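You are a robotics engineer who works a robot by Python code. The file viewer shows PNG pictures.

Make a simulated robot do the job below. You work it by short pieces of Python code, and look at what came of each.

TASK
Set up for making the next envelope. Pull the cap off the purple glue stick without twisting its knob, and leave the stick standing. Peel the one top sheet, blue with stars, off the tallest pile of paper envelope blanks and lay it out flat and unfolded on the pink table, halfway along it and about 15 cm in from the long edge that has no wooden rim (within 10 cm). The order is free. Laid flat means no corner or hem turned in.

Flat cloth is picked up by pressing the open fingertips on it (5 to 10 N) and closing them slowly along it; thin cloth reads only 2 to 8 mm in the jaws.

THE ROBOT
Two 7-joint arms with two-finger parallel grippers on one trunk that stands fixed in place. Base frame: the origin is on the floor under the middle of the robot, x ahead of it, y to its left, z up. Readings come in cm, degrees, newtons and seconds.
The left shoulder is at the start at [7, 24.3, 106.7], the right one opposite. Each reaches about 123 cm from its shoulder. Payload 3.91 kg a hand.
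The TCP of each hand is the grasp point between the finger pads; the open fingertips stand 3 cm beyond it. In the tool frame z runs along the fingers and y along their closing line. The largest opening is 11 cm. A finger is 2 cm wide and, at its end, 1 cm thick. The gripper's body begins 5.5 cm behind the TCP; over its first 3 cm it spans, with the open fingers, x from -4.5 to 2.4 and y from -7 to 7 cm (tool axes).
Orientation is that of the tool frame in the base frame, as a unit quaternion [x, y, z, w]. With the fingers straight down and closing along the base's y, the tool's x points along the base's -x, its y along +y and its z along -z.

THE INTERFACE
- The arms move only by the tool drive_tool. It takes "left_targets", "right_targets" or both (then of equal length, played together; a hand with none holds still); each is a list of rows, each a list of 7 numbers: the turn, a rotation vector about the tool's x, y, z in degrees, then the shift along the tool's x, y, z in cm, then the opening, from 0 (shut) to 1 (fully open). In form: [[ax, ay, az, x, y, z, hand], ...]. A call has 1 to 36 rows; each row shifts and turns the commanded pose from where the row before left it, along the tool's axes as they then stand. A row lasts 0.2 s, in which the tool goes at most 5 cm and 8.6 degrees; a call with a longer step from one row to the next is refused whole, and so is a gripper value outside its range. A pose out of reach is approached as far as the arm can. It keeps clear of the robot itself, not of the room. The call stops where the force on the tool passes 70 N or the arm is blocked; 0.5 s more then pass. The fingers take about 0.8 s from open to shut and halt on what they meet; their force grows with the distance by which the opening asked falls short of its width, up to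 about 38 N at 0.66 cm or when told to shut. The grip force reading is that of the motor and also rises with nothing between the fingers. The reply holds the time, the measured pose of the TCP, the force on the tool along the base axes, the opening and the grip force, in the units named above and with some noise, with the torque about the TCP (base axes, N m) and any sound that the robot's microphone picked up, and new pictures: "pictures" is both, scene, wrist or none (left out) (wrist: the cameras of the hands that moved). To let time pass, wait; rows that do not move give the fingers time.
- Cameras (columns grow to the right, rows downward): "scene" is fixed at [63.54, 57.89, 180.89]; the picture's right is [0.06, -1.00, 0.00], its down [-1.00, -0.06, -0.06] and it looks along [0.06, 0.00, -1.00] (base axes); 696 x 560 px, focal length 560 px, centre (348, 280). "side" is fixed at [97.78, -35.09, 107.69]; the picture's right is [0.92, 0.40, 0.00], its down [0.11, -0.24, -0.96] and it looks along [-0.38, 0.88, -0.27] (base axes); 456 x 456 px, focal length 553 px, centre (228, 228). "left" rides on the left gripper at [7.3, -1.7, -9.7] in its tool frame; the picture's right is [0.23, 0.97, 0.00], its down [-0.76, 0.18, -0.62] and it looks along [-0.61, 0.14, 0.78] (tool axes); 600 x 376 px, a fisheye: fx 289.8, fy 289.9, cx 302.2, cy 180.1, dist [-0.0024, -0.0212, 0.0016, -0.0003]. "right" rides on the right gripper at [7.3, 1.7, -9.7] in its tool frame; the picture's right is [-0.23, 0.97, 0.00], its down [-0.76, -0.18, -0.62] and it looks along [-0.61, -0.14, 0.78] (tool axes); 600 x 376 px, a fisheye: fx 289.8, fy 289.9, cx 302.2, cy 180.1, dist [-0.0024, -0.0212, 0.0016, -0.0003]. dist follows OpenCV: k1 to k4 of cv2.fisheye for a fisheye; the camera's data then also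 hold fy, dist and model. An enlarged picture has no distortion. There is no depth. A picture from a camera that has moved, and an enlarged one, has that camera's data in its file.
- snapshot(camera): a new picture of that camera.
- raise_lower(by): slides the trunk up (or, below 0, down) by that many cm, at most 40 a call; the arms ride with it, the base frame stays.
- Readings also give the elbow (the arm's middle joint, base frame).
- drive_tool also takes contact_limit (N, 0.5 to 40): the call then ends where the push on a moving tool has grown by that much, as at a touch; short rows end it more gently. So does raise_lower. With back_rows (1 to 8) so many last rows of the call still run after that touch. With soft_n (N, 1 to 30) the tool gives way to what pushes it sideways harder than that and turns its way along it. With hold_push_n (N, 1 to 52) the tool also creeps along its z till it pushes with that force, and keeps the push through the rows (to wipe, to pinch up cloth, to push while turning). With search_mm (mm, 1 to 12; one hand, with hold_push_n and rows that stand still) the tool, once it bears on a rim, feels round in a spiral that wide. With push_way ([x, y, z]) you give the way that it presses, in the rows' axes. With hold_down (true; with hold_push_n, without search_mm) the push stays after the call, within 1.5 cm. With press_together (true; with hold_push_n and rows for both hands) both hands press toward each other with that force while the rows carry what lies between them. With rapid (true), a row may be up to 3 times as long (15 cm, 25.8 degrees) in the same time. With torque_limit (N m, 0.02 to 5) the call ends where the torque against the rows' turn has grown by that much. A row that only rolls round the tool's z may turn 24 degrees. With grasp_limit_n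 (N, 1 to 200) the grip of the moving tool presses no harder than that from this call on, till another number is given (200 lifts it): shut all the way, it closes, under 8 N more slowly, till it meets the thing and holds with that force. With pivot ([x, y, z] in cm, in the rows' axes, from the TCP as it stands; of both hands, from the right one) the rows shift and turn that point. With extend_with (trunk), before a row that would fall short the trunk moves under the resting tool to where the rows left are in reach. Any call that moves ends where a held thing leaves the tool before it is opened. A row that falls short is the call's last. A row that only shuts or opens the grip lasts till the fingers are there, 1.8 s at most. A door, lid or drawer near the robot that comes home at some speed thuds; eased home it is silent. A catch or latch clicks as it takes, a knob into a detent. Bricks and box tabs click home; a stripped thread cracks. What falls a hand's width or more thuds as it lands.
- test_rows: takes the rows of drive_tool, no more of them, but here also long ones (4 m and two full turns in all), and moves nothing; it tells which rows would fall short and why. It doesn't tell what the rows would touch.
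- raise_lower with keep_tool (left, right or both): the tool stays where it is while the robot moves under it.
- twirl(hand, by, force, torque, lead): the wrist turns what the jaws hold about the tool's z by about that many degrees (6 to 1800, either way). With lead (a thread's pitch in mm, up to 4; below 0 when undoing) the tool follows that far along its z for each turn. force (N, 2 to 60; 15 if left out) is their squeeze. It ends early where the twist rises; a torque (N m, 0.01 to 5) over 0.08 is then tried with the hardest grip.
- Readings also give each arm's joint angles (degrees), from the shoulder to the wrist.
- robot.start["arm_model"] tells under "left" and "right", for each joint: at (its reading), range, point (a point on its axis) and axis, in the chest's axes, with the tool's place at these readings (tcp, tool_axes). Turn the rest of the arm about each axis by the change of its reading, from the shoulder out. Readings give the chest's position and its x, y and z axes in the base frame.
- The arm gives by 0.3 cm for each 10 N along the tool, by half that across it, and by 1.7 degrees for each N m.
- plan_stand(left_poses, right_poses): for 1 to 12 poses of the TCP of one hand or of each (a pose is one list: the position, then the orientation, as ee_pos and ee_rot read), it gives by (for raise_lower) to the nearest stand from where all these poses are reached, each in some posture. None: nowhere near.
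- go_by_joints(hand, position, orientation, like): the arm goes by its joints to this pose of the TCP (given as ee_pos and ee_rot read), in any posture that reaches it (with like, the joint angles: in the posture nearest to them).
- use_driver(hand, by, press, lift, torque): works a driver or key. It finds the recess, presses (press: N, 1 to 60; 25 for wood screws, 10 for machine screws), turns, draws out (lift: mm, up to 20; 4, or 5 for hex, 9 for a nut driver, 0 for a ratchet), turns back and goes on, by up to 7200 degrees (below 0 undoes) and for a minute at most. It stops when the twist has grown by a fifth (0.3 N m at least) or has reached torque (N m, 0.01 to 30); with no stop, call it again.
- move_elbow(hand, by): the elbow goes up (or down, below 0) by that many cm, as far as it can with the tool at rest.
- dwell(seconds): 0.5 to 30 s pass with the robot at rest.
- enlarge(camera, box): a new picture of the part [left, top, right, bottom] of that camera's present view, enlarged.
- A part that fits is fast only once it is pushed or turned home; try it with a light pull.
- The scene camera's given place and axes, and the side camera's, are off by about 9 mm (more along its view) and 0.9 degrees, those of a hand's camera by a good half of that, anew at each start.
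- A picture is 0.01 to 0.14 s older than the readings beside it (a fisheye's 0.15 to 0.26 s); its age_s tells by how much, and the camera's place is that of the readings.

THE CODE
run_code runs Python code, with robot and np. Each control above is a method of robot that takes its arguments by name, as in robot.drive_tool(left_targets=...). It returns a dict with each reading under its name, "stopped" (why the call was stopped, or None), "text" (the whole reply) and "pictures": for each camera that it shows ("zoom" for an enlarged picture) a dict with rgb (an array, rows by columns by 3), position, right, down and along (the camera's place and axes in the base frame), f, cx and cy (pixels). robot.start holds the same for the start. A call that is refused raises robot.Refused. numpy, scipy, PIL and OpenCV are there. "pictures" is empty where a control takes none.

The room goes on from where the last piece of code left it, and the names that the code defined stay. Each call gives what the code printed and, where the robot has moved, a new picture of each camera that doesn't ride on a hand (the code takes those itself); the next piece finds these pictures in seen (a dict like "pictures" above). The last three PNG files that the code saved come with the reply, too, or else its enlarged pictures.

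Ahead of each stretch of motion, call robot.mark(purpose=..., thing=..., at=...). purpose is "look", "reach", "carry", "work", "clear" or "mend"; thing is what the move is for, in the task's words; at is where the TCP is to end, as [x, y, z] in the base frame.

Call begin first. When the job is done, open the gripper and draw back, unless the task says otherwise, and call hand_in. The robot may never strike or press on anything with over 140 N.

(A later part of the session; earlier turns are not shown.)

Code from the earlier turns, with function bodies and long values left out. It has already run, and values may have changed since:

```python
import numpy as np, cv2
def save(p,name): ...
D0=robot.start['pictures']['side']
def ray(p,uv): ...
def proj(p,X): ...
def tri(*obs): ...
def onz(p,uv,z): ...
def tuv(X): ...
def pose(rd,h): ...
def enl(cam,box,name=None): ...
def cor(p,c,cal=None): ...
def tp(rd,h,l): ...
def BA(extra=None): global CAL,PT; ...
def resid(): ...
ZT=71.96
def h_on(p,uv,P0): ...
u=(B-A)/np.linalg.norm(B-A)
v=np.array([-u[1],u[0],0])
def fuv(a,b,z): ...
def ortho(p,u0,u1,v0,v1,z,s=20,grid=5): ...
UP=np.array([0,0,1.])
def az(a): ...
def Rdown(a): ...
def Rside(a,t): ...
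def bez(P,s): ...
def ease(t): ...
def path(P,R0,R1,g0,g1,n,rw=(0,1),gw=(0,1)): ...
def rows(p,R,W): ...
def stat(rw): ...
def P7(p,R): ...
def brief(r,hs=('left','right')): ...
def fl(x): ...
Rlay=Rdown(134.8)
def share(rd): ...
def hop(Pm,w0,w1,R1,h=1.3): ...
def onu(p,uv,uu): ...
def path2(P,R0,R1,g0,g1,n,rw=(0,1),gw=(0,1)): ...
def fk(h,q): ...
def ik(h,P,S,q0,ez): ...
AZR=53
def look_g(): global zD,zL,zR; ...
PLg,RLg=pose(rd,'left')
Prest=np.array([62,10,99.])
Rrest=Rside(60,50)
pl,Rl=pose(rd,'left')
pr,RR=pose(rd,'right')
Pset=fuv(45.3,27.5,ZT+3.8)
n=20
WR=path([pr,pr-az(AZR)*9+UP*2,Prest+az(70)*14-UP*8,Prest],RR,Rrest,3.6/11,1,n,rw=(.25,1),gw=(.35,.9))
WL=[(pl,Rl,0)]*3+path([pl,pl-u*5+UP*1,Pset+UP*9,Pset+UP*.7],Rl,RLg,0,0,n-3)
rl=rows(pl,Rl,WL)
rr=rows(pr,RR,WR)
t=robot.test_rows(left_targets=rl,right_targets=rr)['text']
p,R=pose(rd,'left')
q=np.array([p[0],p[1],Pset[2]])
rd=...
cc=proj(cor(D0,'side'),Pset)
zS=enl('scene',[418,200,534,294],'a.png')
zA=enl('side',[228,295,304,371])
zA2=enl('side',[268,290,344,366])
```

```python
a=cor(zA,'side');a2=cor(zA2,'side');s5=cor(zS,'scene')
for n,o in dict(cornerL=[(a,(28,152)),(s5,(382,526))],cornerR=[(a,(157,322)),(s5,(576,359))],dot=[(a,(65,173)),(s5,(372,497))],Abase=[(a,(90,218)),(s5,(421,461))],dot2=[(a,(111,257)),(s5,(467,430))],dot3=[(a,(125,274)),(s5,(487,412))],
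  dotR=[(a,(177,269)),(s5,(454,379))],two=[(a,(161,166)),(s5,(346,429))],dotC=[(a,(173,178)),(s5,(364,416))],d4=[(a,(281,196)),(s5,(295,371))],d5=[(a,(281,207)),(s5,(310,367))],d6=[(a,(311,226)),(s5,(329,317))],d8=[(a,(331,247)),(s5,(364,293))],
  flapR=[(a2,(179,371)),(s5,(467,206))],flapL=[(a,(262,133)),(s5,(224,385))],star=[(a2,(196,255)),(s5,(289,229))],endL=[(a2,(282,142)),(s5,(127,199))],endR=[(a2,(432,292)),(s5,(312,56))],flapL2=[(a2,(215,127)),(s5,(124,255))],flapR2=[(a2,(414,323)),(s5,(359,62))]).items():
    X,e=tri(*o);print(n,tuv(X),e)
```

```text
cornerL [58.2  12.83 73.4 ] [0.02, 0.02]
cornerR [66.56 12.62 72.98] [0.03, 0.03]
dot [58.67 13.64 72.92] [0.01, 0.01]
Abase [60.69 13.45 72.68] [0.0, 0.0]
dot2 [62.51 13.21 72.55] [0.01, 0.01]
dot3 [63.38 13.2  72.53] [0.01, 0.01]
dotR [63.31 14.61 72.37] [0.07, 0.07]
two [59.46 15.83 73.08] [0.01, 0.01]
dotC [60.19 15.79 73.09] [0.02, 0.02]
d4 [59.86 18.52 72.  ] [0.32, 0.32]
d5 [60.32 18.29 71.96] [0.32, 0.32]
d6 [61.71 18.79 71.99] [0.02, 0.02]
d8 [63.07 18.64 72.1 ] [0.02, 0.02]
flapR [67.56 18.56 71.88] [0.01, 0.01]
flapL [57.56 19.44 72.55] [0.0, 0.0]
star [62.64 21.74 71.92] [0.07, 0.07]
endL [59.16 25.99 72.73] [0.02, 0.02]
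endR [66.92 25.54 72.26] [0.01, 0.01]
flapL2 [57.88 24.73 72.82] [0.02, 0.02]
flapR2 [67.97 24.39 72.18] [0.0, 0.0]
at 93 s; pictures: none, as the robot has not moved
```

```python
p,R=pose(rd,'left')
Ri=Rdown(43.4);Pm=fuv(62.4,14.2,ZT+3.2)
robot.mark(purpose='clear',thing='cap of the purple glue stick',at=fl(p+UP*5))
rd=robot.drive_tool(left_targets=[[0,0,0,0,0,0,w/11] for w in (2.0,2.5,3.2,3.8)],grasp_limit_n=200)
p,R=pose(rd,'left')
robot.mark(purpose='mend',thing='top sheet, blue with stars',at=fl(Pm))
W=path([p,p+UP*7,p+UP*9,Pm+UP*7,Pm+UP*.1],R,Ri,3.8/11,.6/11,18,rw=(.25,.8),gw=(.42,.7))
for q,S,g in W[:9]:print(tuv(q+3*S[:,2]),round(g*11,1))
rd=robot.drive_tool(left_targets=rows(p,R,W));brief(rd,['left'])
z0=enl('side',[220,265,350,375])
rw=[[0,0,0,0,0,0,.6/11]]*5+[[0,0,0,0,0,0,float(w/11)] for w in np.linspace(1.1,7.0,12)]+[[0,0,0,0,0,0,7/11]]*2
rd=robot.drive_tool(left_targets=rw,hold_push_n=16);brief(rd,['left'])
z1=enl('side',[220,265,350,375]);save(np.hstack([z0['rgb'],z1['rgb']]),'a.png');z2=enl('left',[150,0,450,230],'b.png')
```

```text
[45.54 26.87 73.1 ] 3.8
[45.54 26.87 73.75] 3.8
[45.57 26.85 74.82] 3.8
[45.71 26.73 76.26] 3.8
[46.3  26.28 77.87] 3.8
[47.61 25.27 79.02] 3.8
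[49.35 23.95 79.49] 3.8
[51.25 22.53 79.5 ] 3.5
[53.19 21.08 79.21] 2.9
t 98.5 stopped None
left [73.41 30.67 75.14] uv [62.34 14.32 75.14] z [-0.001, -0.003, -1.0] xaz 43.7 F [-0.3, -0.5, 0.4] T [0.03, -0.04, 0.01] w 0.59 gf 0.0 q [58.0, 53.5, -61.7, 108.6, 72.6, -96.8, -87.1] el [37.5, 65.8, 89.63]
t 105.0 stopped None
left [73.51 30.63 75.02] uv [62.44 14.37 75.02] z [-0.001, 0.008, -1.0] xaz 43.8 F [2.9, -3.0, 14.9] T [0.31, 0.32, 0.02] w 6.93 gf 0.1 q [58.1, 53.2, -61.8, 108.2, 72.3, -97.4, -87.1] el [37.64, 65.65, 89.58]
at 105 s; pictures: scene, side, a.png, b.png
```

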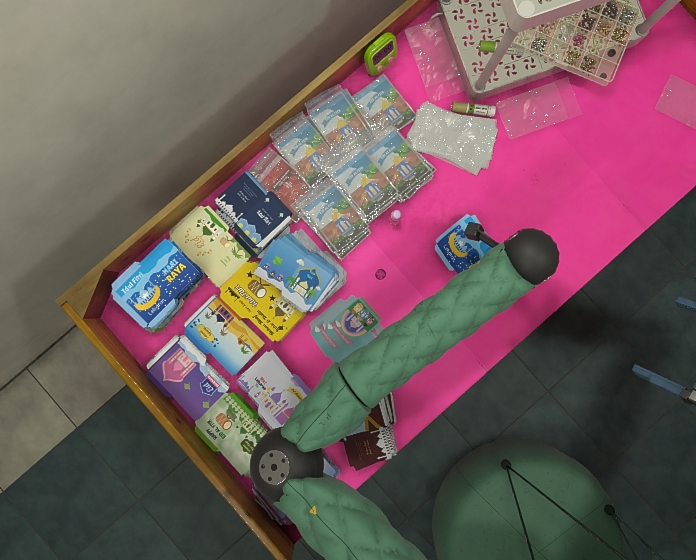

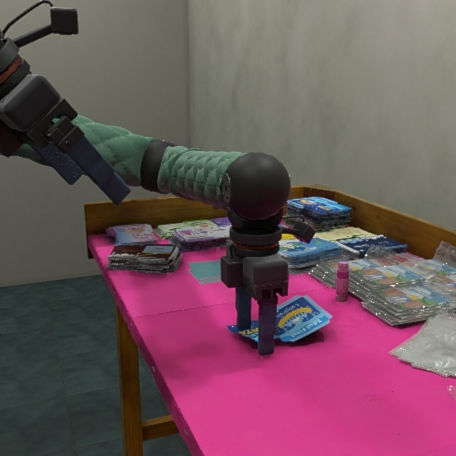

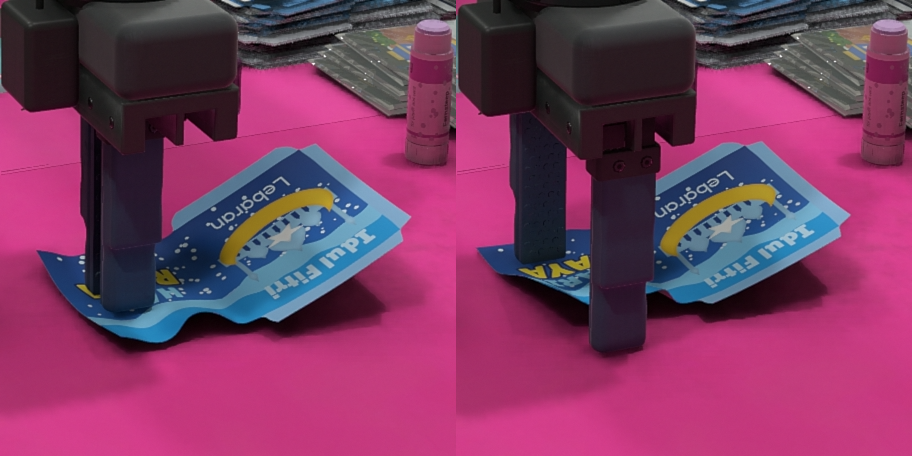

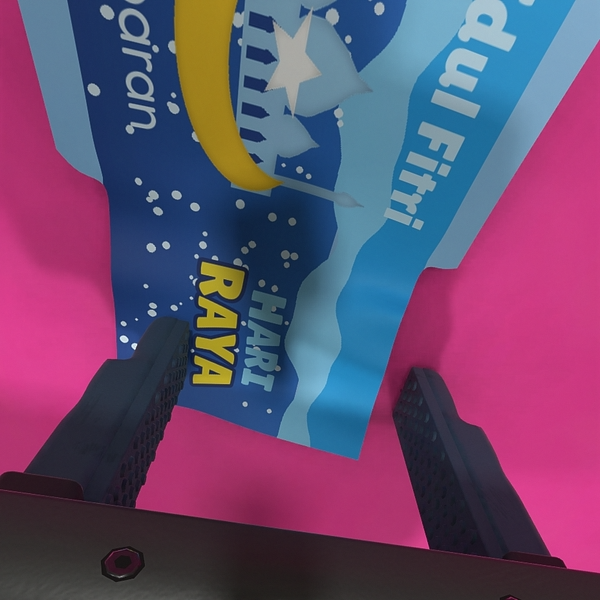

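```python
p,R=pose(rd,'left')
robot.mark(purpose='clear',thing='top sheet, blue with stars',at=fl(p+UP*4))
rw=[[0,0,0,0,0,-d,7/11] for d in (.25,.35,.6,1,1.1,.8,.4)]
rd=robot.drive_tool(left_targets=rw);brief(rd,['left'])
zA=enl('side',[220,288,296,364]); zA2=enl('side',[264,286,340,362]); save(np.hstack([zA['rgb'],zA2['rgb']]),'a.png');z2=enl('left',[170,0,430,200],'b.png');zS=enl('scene',[418,200,534,294],'c.png')
```

```text
t 106.9 stopped None
left [73.42 30.72 78.82] uv [62.31 14.37 78.82] z [0.003, -0.001, -1.0] xaz 43.7 F [0.2, 0.6, 0.3] T [0.01, -0.03, 0.01] w 6.97 gf 0.1 q [60.0, 53.6, -60.2, 109.5, 74.5, -99.6, -86.4] el [38.28, 65.87, 90.91]
at 107 s; pictures: scene, side, a.png, b.png, c.png
```

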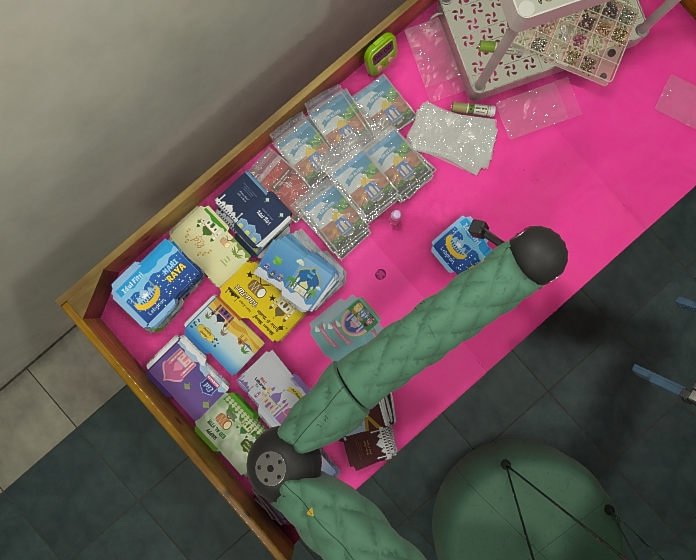

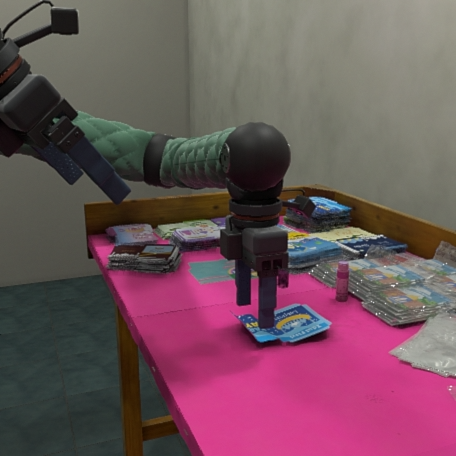

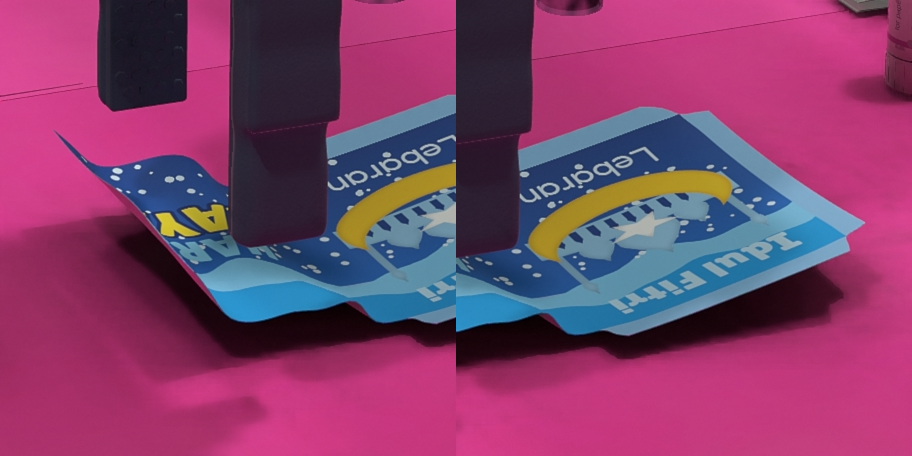

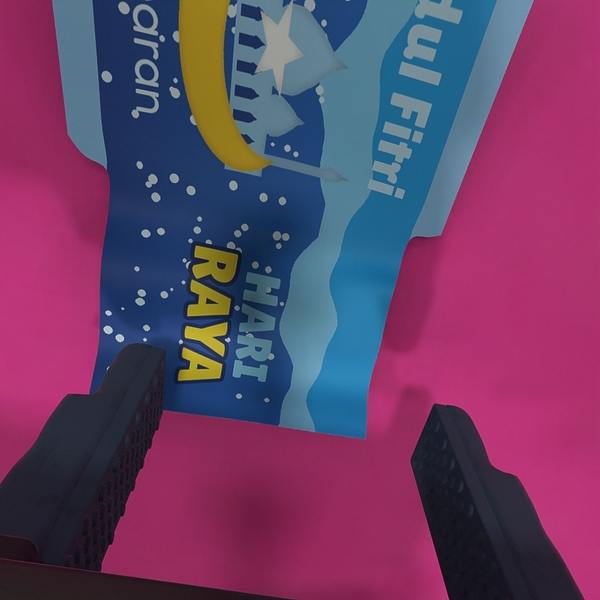

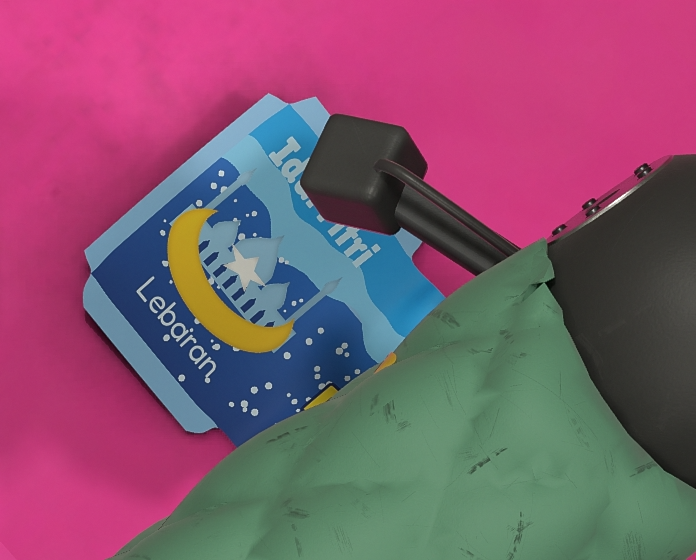

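```python
rd=robot.dwell(seconds=2)
zA=enl('side',[220,288,296,364]); zA2=enl('side',[264,286,340,362]); save(np.hstack([zA['rgb'],zA2['rgb']]),'a.png');z2=enl('left',[170,0,430,200],'b.png')
cc=proj(cor(robot.snapshot(camera='right')['pictures']['right'],'right'),fuv(60,18,73));print(cc)
save(robot.snapshot(camera='right')['pictures']['right'],'c.png')
```

```text
[283.57   0.75]
at 109 s; pictures: scene, side, a.png, b.png, c.png
```

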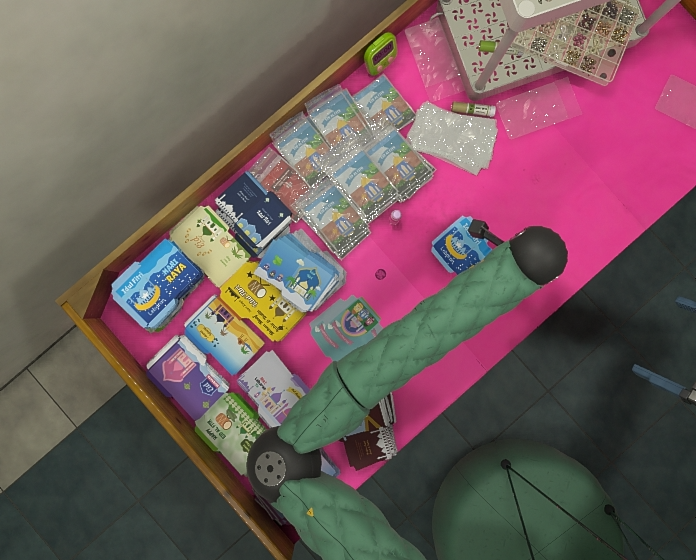

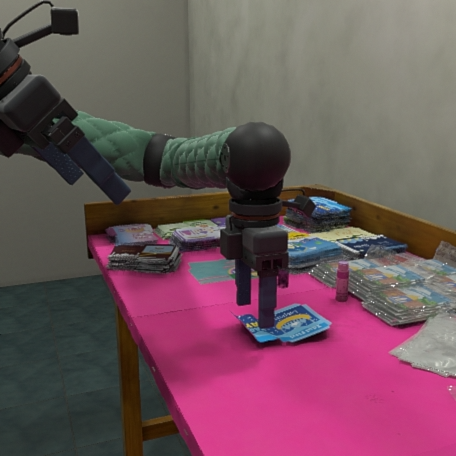

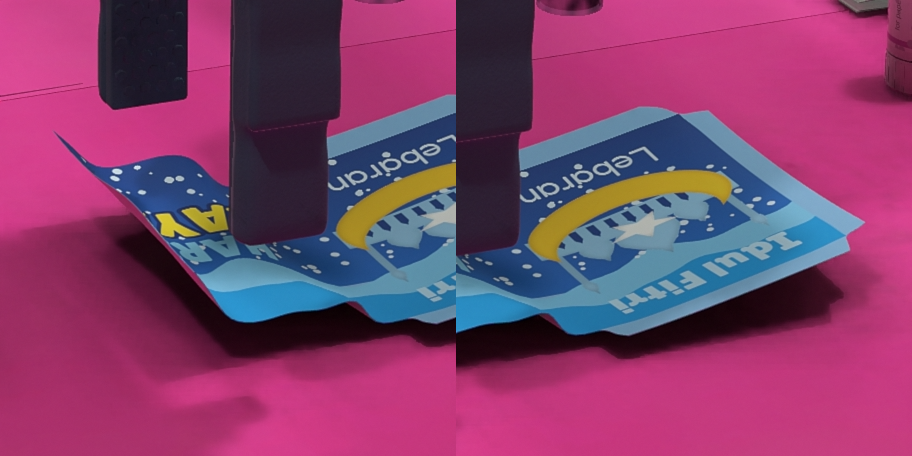

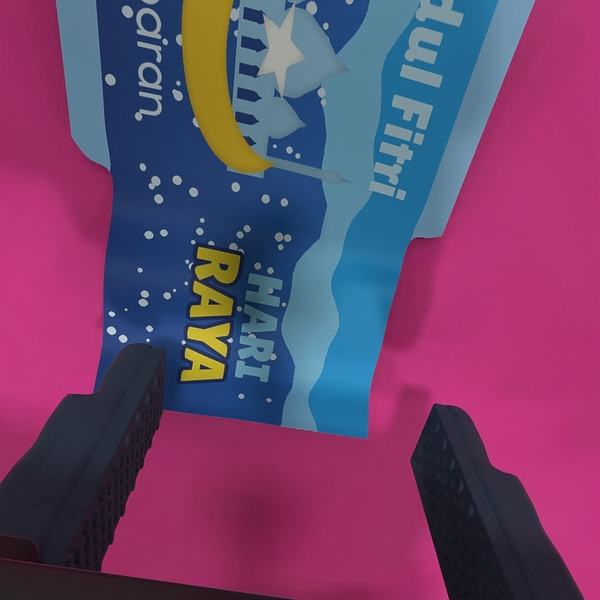

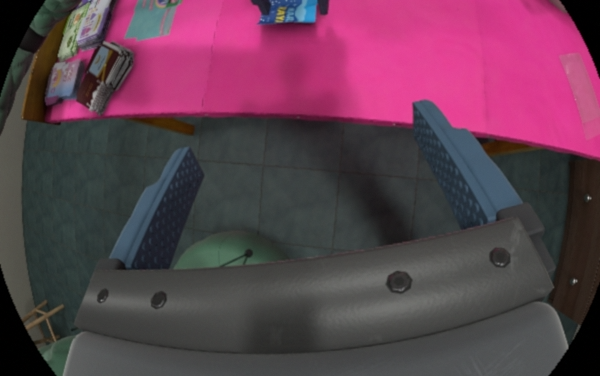

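```python
a=cor(zA,'side');a2=cor(zA2,'side');s5=cor(zS,'scene');b=cor(z2,'left')
for n,o in dict(two=[(a,(179,179)),(b,(163,232))],three_=[(a,(117,172)),(b,(112,330))],dotC=[(a,(191,192)),(b,(177,252))],A2base=[(a,(183,209)),(b,(190,293))],dotR=[(a,(195,265)),(b,(270,348))],
  d7=[(a,(336,254)),(b,(267,200)),(s5,(314,331))],d8=[(a,(345,266)),(b,(284,201)),(s5,(329,322))],
  flapR=[(a2,(173,336)),(b,(442,236))],flapL=[(b,(71,137)),(s5,(184,430))],star=[(a2,(184,229)),(s5,(246,267)),(b,(281,50))],endL=[(a2,(252,110)),(s5,(84,251))],endR=[(a2,(410,222)),(s5,(270,93))],flapL2=[(a2,(184,107)),(s5,(83,307))],flapR2=[(a2,(394,250)),(s5,(317,97))]).items():
    X,e=tri(*o);print(n,tuv(X),e)
for uv in [(195,285),(215,305),(237,321),(270,316),(305,309),(345,301),(378,322),(410,319)]: print('near',onu(a,uv,64.9))
for uv in [(54,130),(80,158),(100,167),(130,162),(175,154),(200,168),(228,186)]: print('far',onu(a,uv,56.4))
z6=enl('right',[240,0,340,50],'a.png');z7=enl('side',[130,330,230,456],'b.png');z8=enl('right',[230,85,350,150],'c.png')
```

```text
two [58.08 16.31 72.91] [0.66, 0.66]
three_ [57.27 14.21 73.42] [0.11, 0.11]
dotC [58.62 16.11 72.93] [0.39, 0.39]
A2base [59.21 15.35 72.98] [0.1, 0.1]
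dotR [61.81 14.32 72.94] [0.1, 0.1]
d7 [61.05 18.45 72.16] [0.05, 0.38, 0.36]
d8 [61.56 18.42 72.09] [0.06, 0.31, 0.27]
flapR [65.99 18.38 72.64] [0.2, 0.2]
flapL [55.81 18.8  71.86] [0.35, 0.35]
star [60.8  21.55 72.4 ] [0.09, 0.29, 0.36]
endL [56.87 25.66 73.4 ] [0.0, 0.0]
endR [64.7  25.56 73.67] [0.01, 0.01]
flapL2 [55.68 24.32 73.22] [0.01, 0.01]
flapR2 [65.77 24.47 73.61] [0.01, 0.01]
near [64.9  13.05 74.04]
near [64.9  13.55 73.46]
near [64.9  14.1  72.96]
near [64.9  14.92 72.94]
near [64.9  15.8  72.95]
near [64.9  16.81 72.97]
near [64.9  17.67 72.28]
near [64.9  18.5  72.21]
far [56.4  12.98 74.32]
far [56.4  13.68 73.46]
far [56.4  14.21 73.13]
far [56.4  15.02 73.13]
far [56.4  16.24 73.15]
far [56.4  16.93 72.66]
far [56.4  17.72 72.03]
at 109 s; pictures: a.png, b.png, c.png
```

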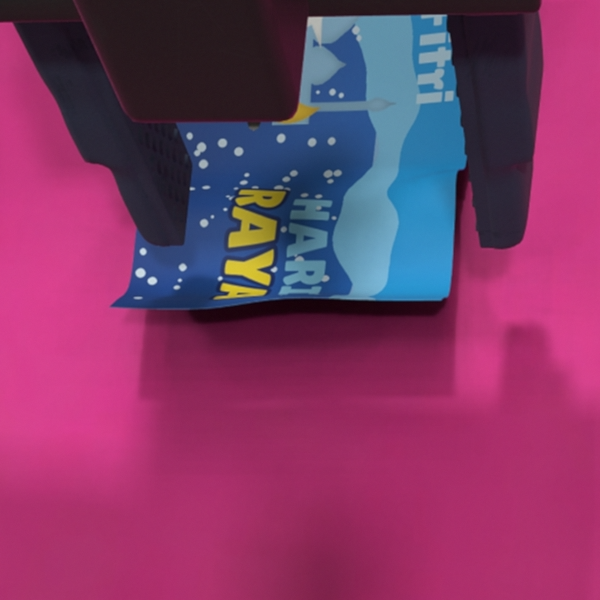

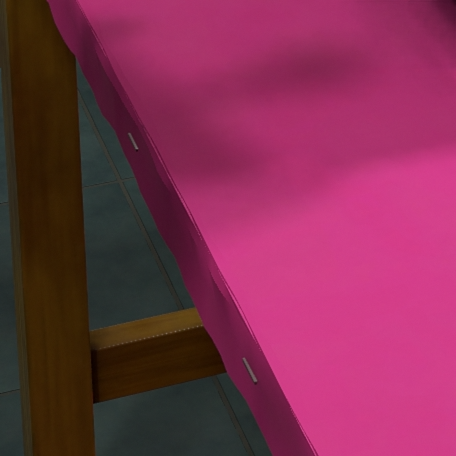

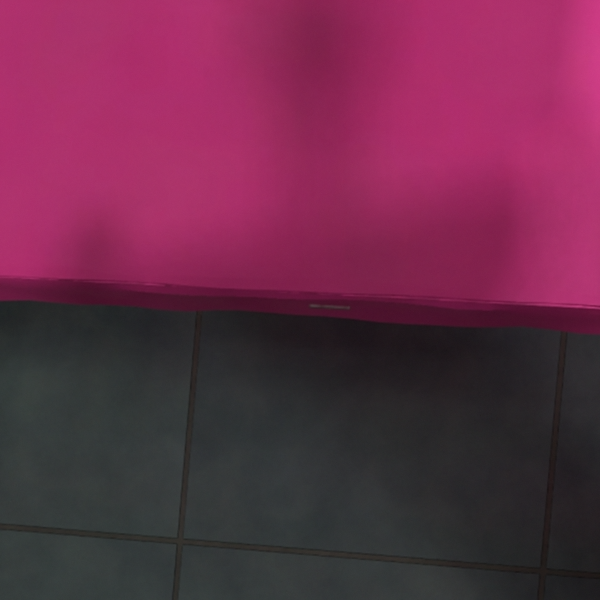

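```python
p,R=pose(rd,'left');pr,RR=pose(rd,'right')
Pm=fuv(60.7,17.5,ZT+3.2);wq=1.9
robot.mark(purpose='mend',thing='top sheet, blue with stars',at=fl(Pm))
n=16
WL=path2([p,p+UP*1.2,Pm+UP*5.5,Pm+UP*2.6],R,Rlay,7/11,wq/11,n,gw=(.1,.6))
WL+=[(Pm+UP*h,Rlay,wq/11) for h in (2.1,1.4,.8,.4,.15)]
Prest=np.array([58,-10,101.])
WR=path([pr,Prest],RR,Rside(60,60),1,1,n+5)
rl=rows(p,R,WL);rr=rows(pr,RR,WR);print(stat(rl),stat(rr));t=robot.test_rows(left_targets=rl,right_targets=rr)['text'];print(t)
if t.startswith('every row'):
    rd=robot.drive_tool(left_targets=rl,right_targets=rr);brief(rd)
z1=enl('side',[215,275,345,385],'a.png');z2=enl('left',[170,0,460,220],'b.png')
```

```text
(21, np.float64(7.3), np.float64(0.7)) (21, np.float64(0.7), np.float64(1.5))
every row is in reach
t 113.3 stopped None
left [74.47 33.89 75.29] uv [60.8  17.35 75.29] z [0.004, -0.002, -1.0] xaz 134.5 F [-0.5, 0.2, 0.0] T [0.01, 0.04, -0.02] w 1.9 gf 0.0 q [52.3, 53.2, -53.2, 106.4, 70.0, -99.9, -1.3] el [35.91, 65.77, 87.15]
right [ 58.01 -10.06 100.74] uv [ 80.38 -25.31 100.74] z [0.255, 0.435, -0.864] xaz 60.1 F [0.5, -0.3, -0.1] T [0.04, 0.03, -0.01] w 11.01 gf 0.2 q [64.8, 44.8, -45.3, 134.8, -97.2, 92.8, 20.6] el [44.35, -60.67, 91.99]
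at 113 s; pictures: scene, side, a.png, b.png
```

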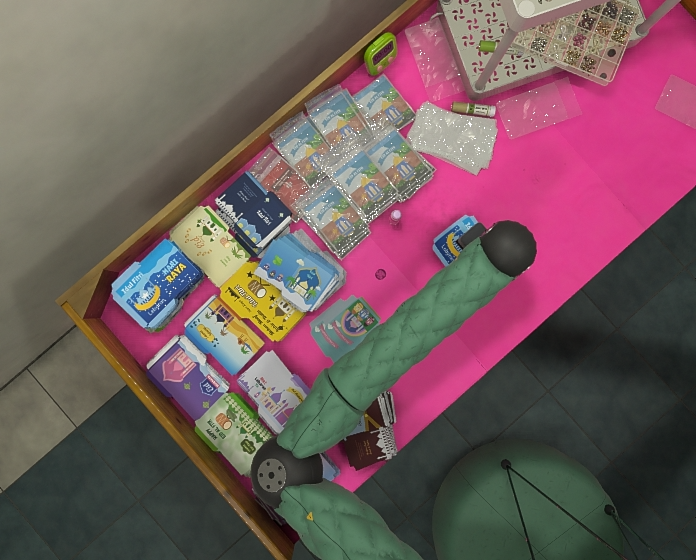

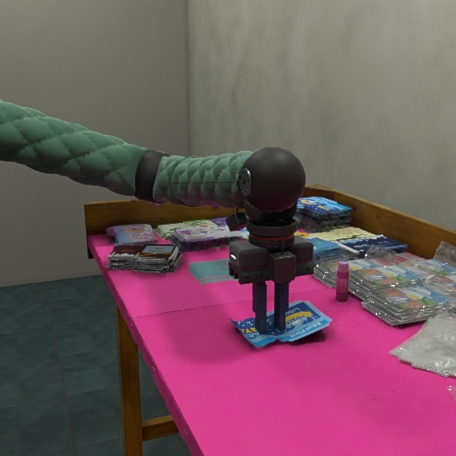

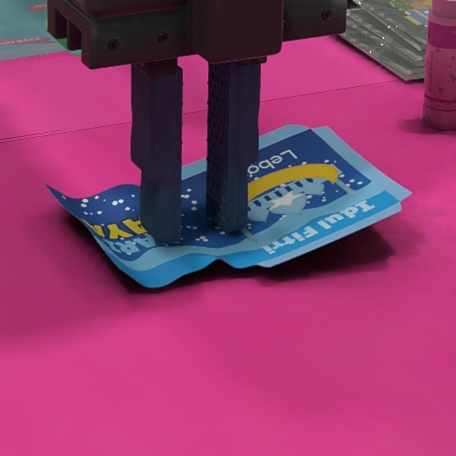

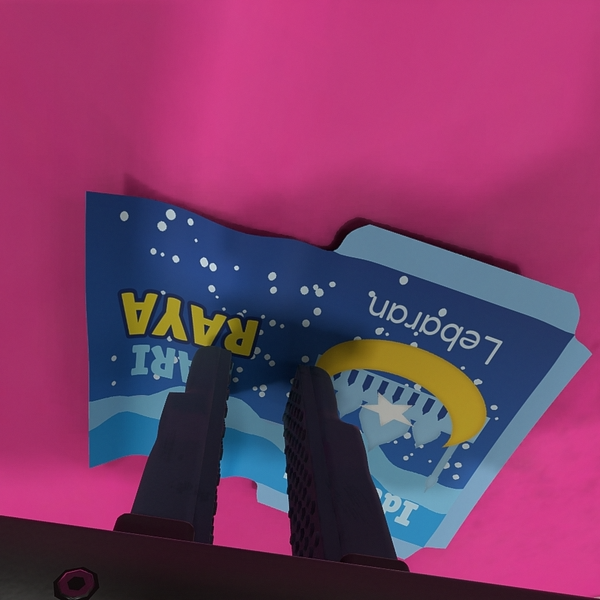

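```python
for uv in [(0,276),(600,304)]: print('R',tuv(onz(cor(z8,'right'),uv,ZT)))
for uv in [(150,135),(318,456)]: print('D',tuv(onz(cor(z7,'side'),uv,ZT)))
print('three dots',tuv(onz(cor(z2,'left'),(262,390),72.1)))
p,R=pose(rd,'left');dv=0.45-tuv(p)[1]
robot.mark(purpose='mend',thing='top sheet, blue with stars',at=fl(fuv(60.8,.45,ZT+3.1)))
s=np.diff(ease(np.linspace(0,1,19)))*dv
rw=[[0,0,0,0,0,0,wq/11]]*4+[[0,0,0,0,float(d),0,wq/11] for d in s]+[[0,0,0,0,0,0,wq/11]]*2
rd=robot.drive_tool(left_targets=rw,hold_push_n=5);brief(rd,['left'])
cc=proj(cor(D0,'side'),fuv(60.8,1,73));BOX=[cc[0]-70,cc[1]-70,cc[0]+70,cc[1]+70]
z1=enl('side',BOX,'a.png');z2=enl('left',[170,0,460,220],'b.png')
```

```text
R [53.51  0.08 71.96]
R [70.81  0.18 71.96]
D [64.95  0.04 71.96]
D [83.19  0.02 71.96]
three dots [61.24 17.77 72.1 ]
t 118.5 stopped None
left [62.52 22.01 75.06] uv [60.81  0.5  75.06] z [0.006, 0.004, -1.0] xaz 134.5 F [0.2, 1.4, 6.4] T [0.11, -0.03, -0.01] w 1.91 gf 0.7 q [48.5, 50.0, -55.0, 123.4, 68.1, -103.9, 17.0] el [35.99, 63.49, 83.78]
at 119 s; pictures: scene, side, a.png, b.png
```

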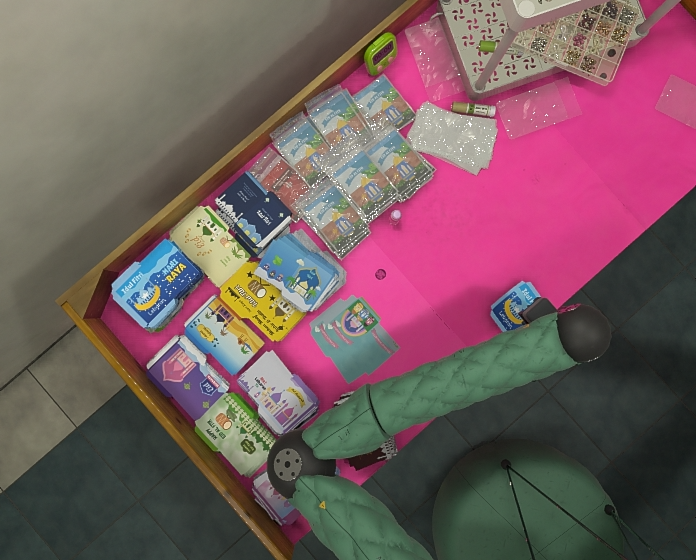

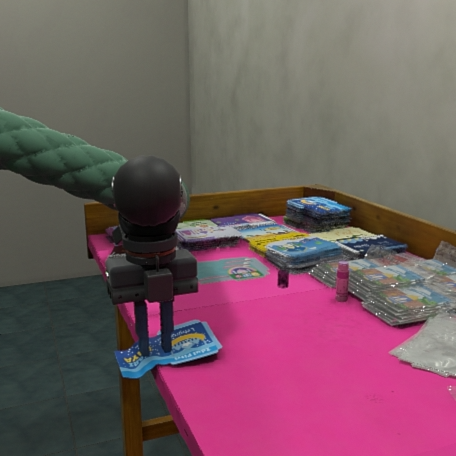

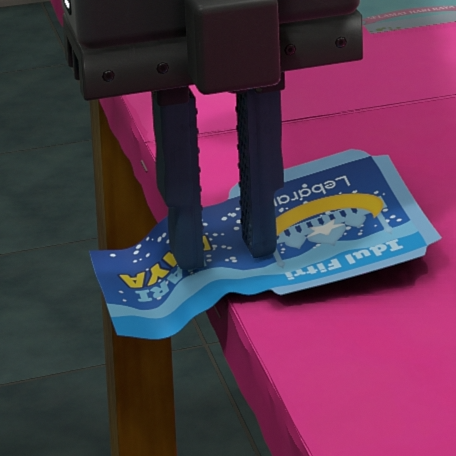

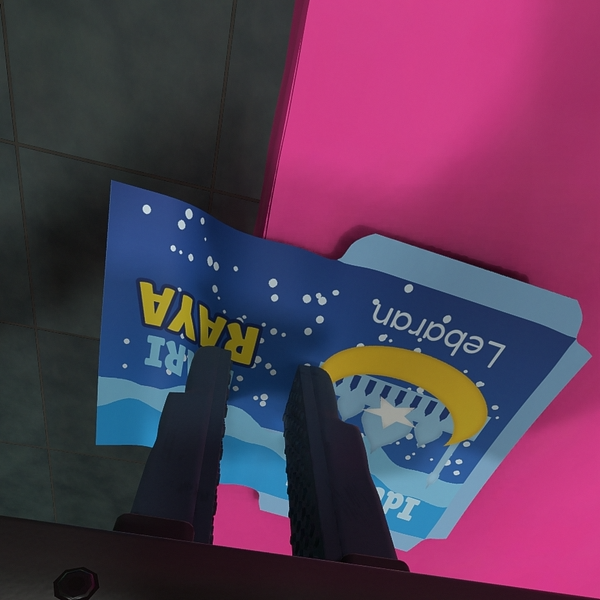

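```python
rd=robot.move_elbow(hand='left',by=9);brief(rd,['left'])
p,R=pose(rd,'left');dv=0.2-tuv(p)[1]
g=wq/11
rw=[[0,0,0,0,0,0,g]]*2+[[0,0,0,0,float(dv/2),0,g]]*2+[[-a_,0,0,0,0,0,g] for a_ in (1.5,3,4.5,4.5,3,1.5)]+[[0,0,0,0,0,0,g]]*3
rd=robot.drive_tool(left_targets=rw,hold_push_n=5,pivot=[0,.95,3]);brief(rd,['left'])
z1=enl('side',BOX,'a.png');z2=enl('left',[170,0,460,220],'b.png')
```

```text
t 120.0 stopped None
left [62.56 21.98 75.07] uv [60.86  0.5  75.07] z [0.002, 0.004, -1.0] xaz 134.6 F [-1.9, 0.3, 7.8] T [0.03, -0.01, 0.01] w 1.87 gf 0.1 q [62.9, 54.2, -72.4, 123.2, 73.8, -94.4, 20.5] el [38.26, 66.09, 92.0]
t 123.0 stopped None
left [61.73 21.26 74.67] uv [60.78 -0.59 74.67] z [0.223, 0.217, -0.95] xaz 134.7 F [0.7, 0.8, 5.1] T [0.06, -0.09, 0.01] w 1.94 gf 0.4 q [64.4, 51.5, -78.0, 128.6, 56.0, -101.8, 27.4] el [40.08, 64.24, 91.53]
at 123 s; pictures: scene, side, a.png, b.png
```

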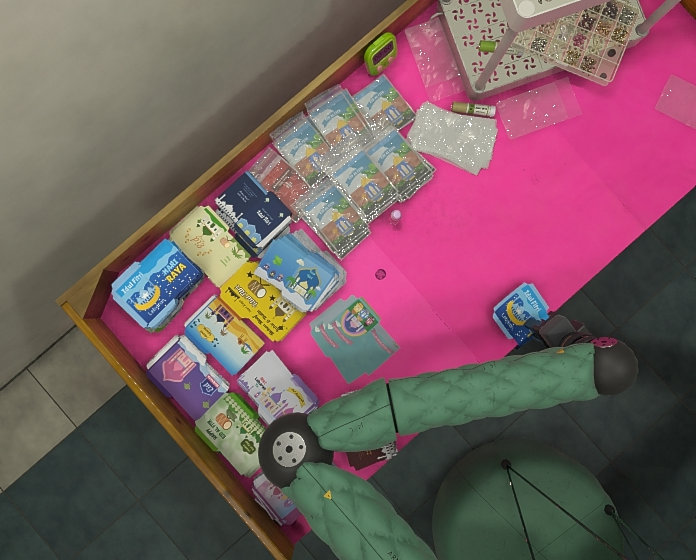

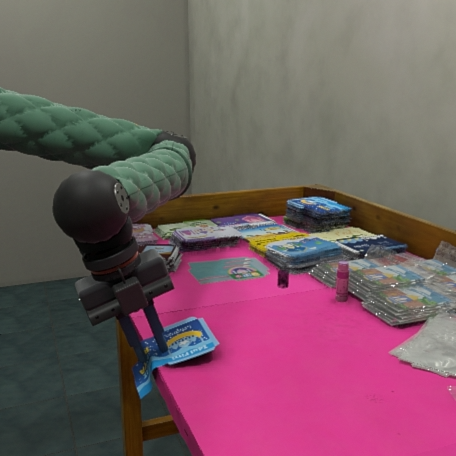

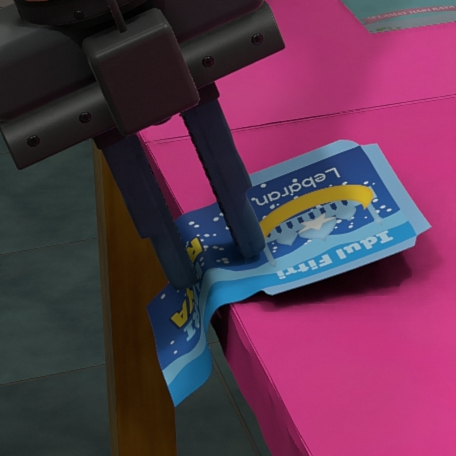

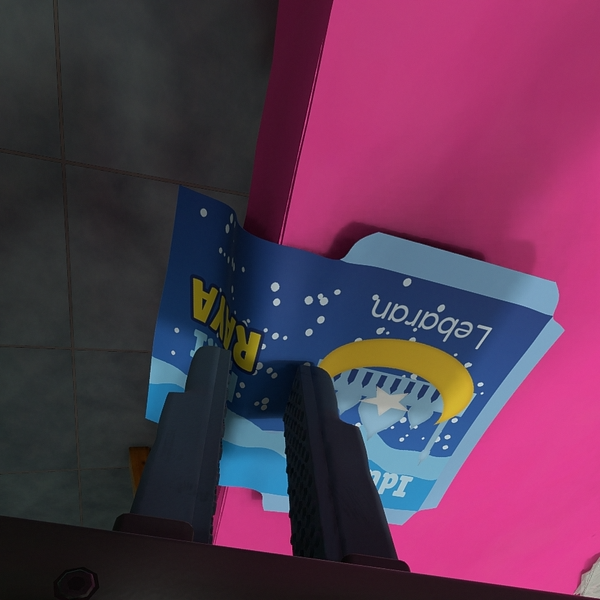

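```python
rw=[[a_,0,0,0,0,0,g] for a_ in (2,4,6,6)]+[[a_,0,0,0,0,-np.sin(np.radians(a_)),g] for a_ in (6,5,2)]+[[0,0,0,0,0,0,g]]*3
rd=robot.drive_tool(left_targets=rw,hold_push_n=4,pivot=[0,.95,3]);brief(rd,['left'])
z1=enl('side',BOX,'a.png');z2=enl('left',[170,0,460,220],'b.png')
zA=enl('side',[105,315,185,395],'c.png')
```

```text
t 125.2 stopped None
left [62.79 22.35 75.4 ] uv [60.76  0.93 75.4 ] z [-0.16, -0.155, -0.975] xaz 134.5 F [-1.3, -1.1, 4.1] T [0.0, -0.05, -0.05] w 1.85 gf 0.1 q [60.6, 55.1, -68.4, 118.9, 86.2, -91.7, 15.2] el [37.2, 66.49, 91.09]
at 125 s; pictures: scene, side, a.png, b.png, c.png
```

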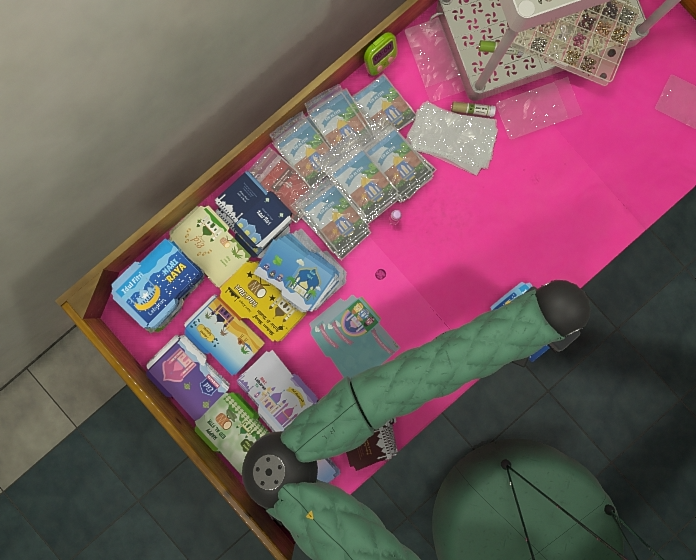

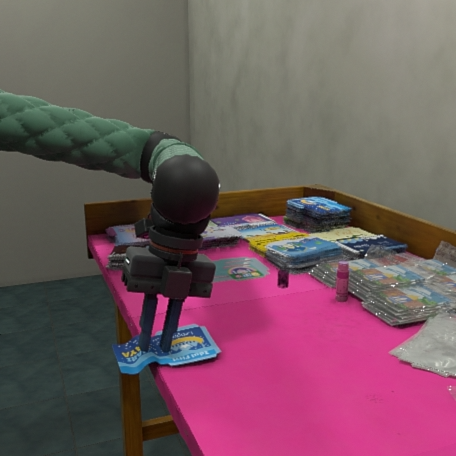

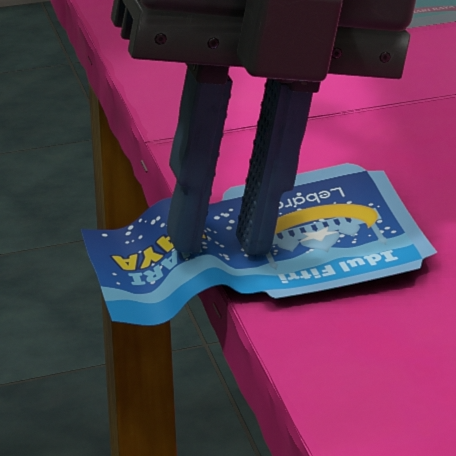

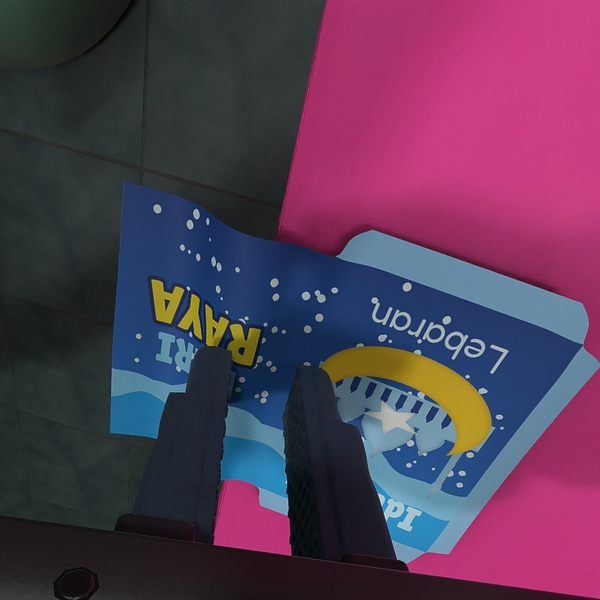

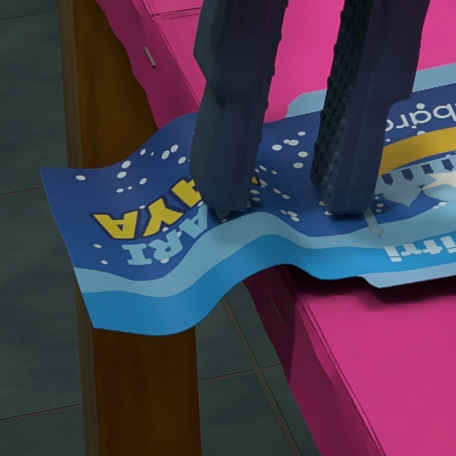

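```python
a=cor(zA,'side');a1=cor(z1,'side');b=cor(z2,'left')
for n,o in dict(cornerL=[(a,(39,168)),(b,(123,181))],cornerR=[(a,(93,327)),(b,(109,433))],dot=[(a,(80,178)),(b,(157,209))],Abase=[(a,(92,214)),(b,(150,279))],dot3=[(a,(104,261)),(b,(136,360))],dotR=[(a,(160,260)),(b,(180,372))],two=[(a,(174,149)),(b,(212,262))],
  d4=[(a,(304,154)),(b,(312,311))],d5=[(a,(299,165)),(b,(307,329))],three=[(a,(292,215)),(b,(264,396))],flapR=[(a,(379,289)),(b,(259,506))],flapL=[(a,(301,94)),(b,(372,230))],
  star=[(a1,(320,237)),(b,(393,418))],endL=[(a1,(383,170)),(b,(599,361))],endR=[(a1,(438,252)),(b,(449,554))],flapL2=[(a1,(347,163)),(b,(582,303))]).items():
    X,e=tri(*o);print(n,tuv(X),e)
for uv in [(93,327),(130,333),(170,336),(200,320),(235,285),(260,271),(285,263),(320,279),(358,278)]: print('near',onu(a,uv,64.95))
```

```text
cornerL [56.67 -4.44 72.01] [0.02, 0.02]
cornerR [64.92 -4.68 72.21] [0.02, 0.02]
dot [57.14 -3.54 71.81] [0.02, 0.02]
Abase [59.06 -3.62 71.82] [0.02, 0.02]
dot3 [61.74 -3.84 72.01] [0.02, 0.02]
dotR [61.81 -2.49 71.78] [0.07, 0.07]
two [57.88 -1.5  72.57] [0.14, 0.14]
d4 [58.53  1.46 72.16] [0.2, 0.2]
d5 [59.04  1.34 72.15] [0.07, 0.07]
three [61.53  0.58 72.2 ] [0.04, 0.04]
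flapR [65.97  1.42 72.43] [0.05, 0.05]
flapL [56.08  2.18 72.53] [0.04, 0.04]
star [61.04  4.69 72.04] [0.08, 0.08]
endL [57.47  8.66 72.77] [0.15, 0.15]
endR [65.22  8.39 72.67] [0.1, 0.1]
flapL2 [56.3   7.4  72.85] [0.1, 0.1]
near [64.95 -4.66 72.22]
near [64.95 -3.87 71.91]
near [64.95 -3.   71.65]
near [64.95 -2.32 71.9 ]
near [64.95 -1.51 72.6 ]
near [64.95 -0.94 72.83]
near [64.95 -0.38 72.91]
near [64.95  0.4  72.36]
near [64.95  1.27 72.21]
at 125 s; pictures: none, as the robot has not moved
```

```python
p,R=pose(rd,'left');D=13.2*v+1.6*u;d=R.T@D
robot.mark(purpose='carry',thing='top sheet, blue with stars',at=fl(p+D))
s=np.diff(ease(np.linspace(0,1,17)))
rw=[[0,0,0,*fl(d*k),g] for k in s]+[[0,0,0,0,0,0,g]]
rd=robot.drive_tool(left_targets=rw,hold_push_n=4);brief(rd,['left'])
z0=enl('side',[195,285,335,395])
p,R=pose(rd,'left');d=R.T@UP
robot.mark(purpose='clear',thing='top sheet, blue with stars',at=fl(p+UP*5))
rd=robot.drive_tool(left_targets=[[0,0,0,*fl(d*k),g] for k in (.2,.4,.8,1.2,1.2,.8,.4)]);brief(rd,['left'])
z1=enl('side',[195,285,335,395]);save(np.hstack([z0['rgb'],z1['rgb']]),'a.png');z2=enl('left',[190,0,470,190],'b.png')
zA=enl('side',[200,298,276,374]); zA2=enl('side',[245,296,321,372]); save(np.hstack([zA['rgb'],zA2['rgb']]),'c.png')
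```

```text
t 128.8 stopped None
left [73.34 30.47 75.52] uv [62.43 14.13 75.52] z [-0.16, -0.155, -0.975] xaz 134.5 F [-1.0, -1.1, 6.4] T [-0.01, -0.02, -0.05] w 1.86 gf 0.1 q [62.4, 54.6, -66.5, 103.6, 87.6, -93.8, 0.6] el [38.04, 66.22, 92.16]
t 130.7 stopped None
left [73.32 30.85 80.3 ] uv [62.15 14.39 80.3 ] z [-0.16, -0.155, -0.975] xaz 134.5 F [-0.3, 0.8, 0.5] T [0.02, -0.01, 0.02] w 1.89 gf 0.1 q [64.9, 54.9, -64.6, 104.8, 90.0, -97.3, 2.0] el [38.65, 66.91, 93.65]
at 131 s; pictures: scene, side, a.png, b.png, c.png
```

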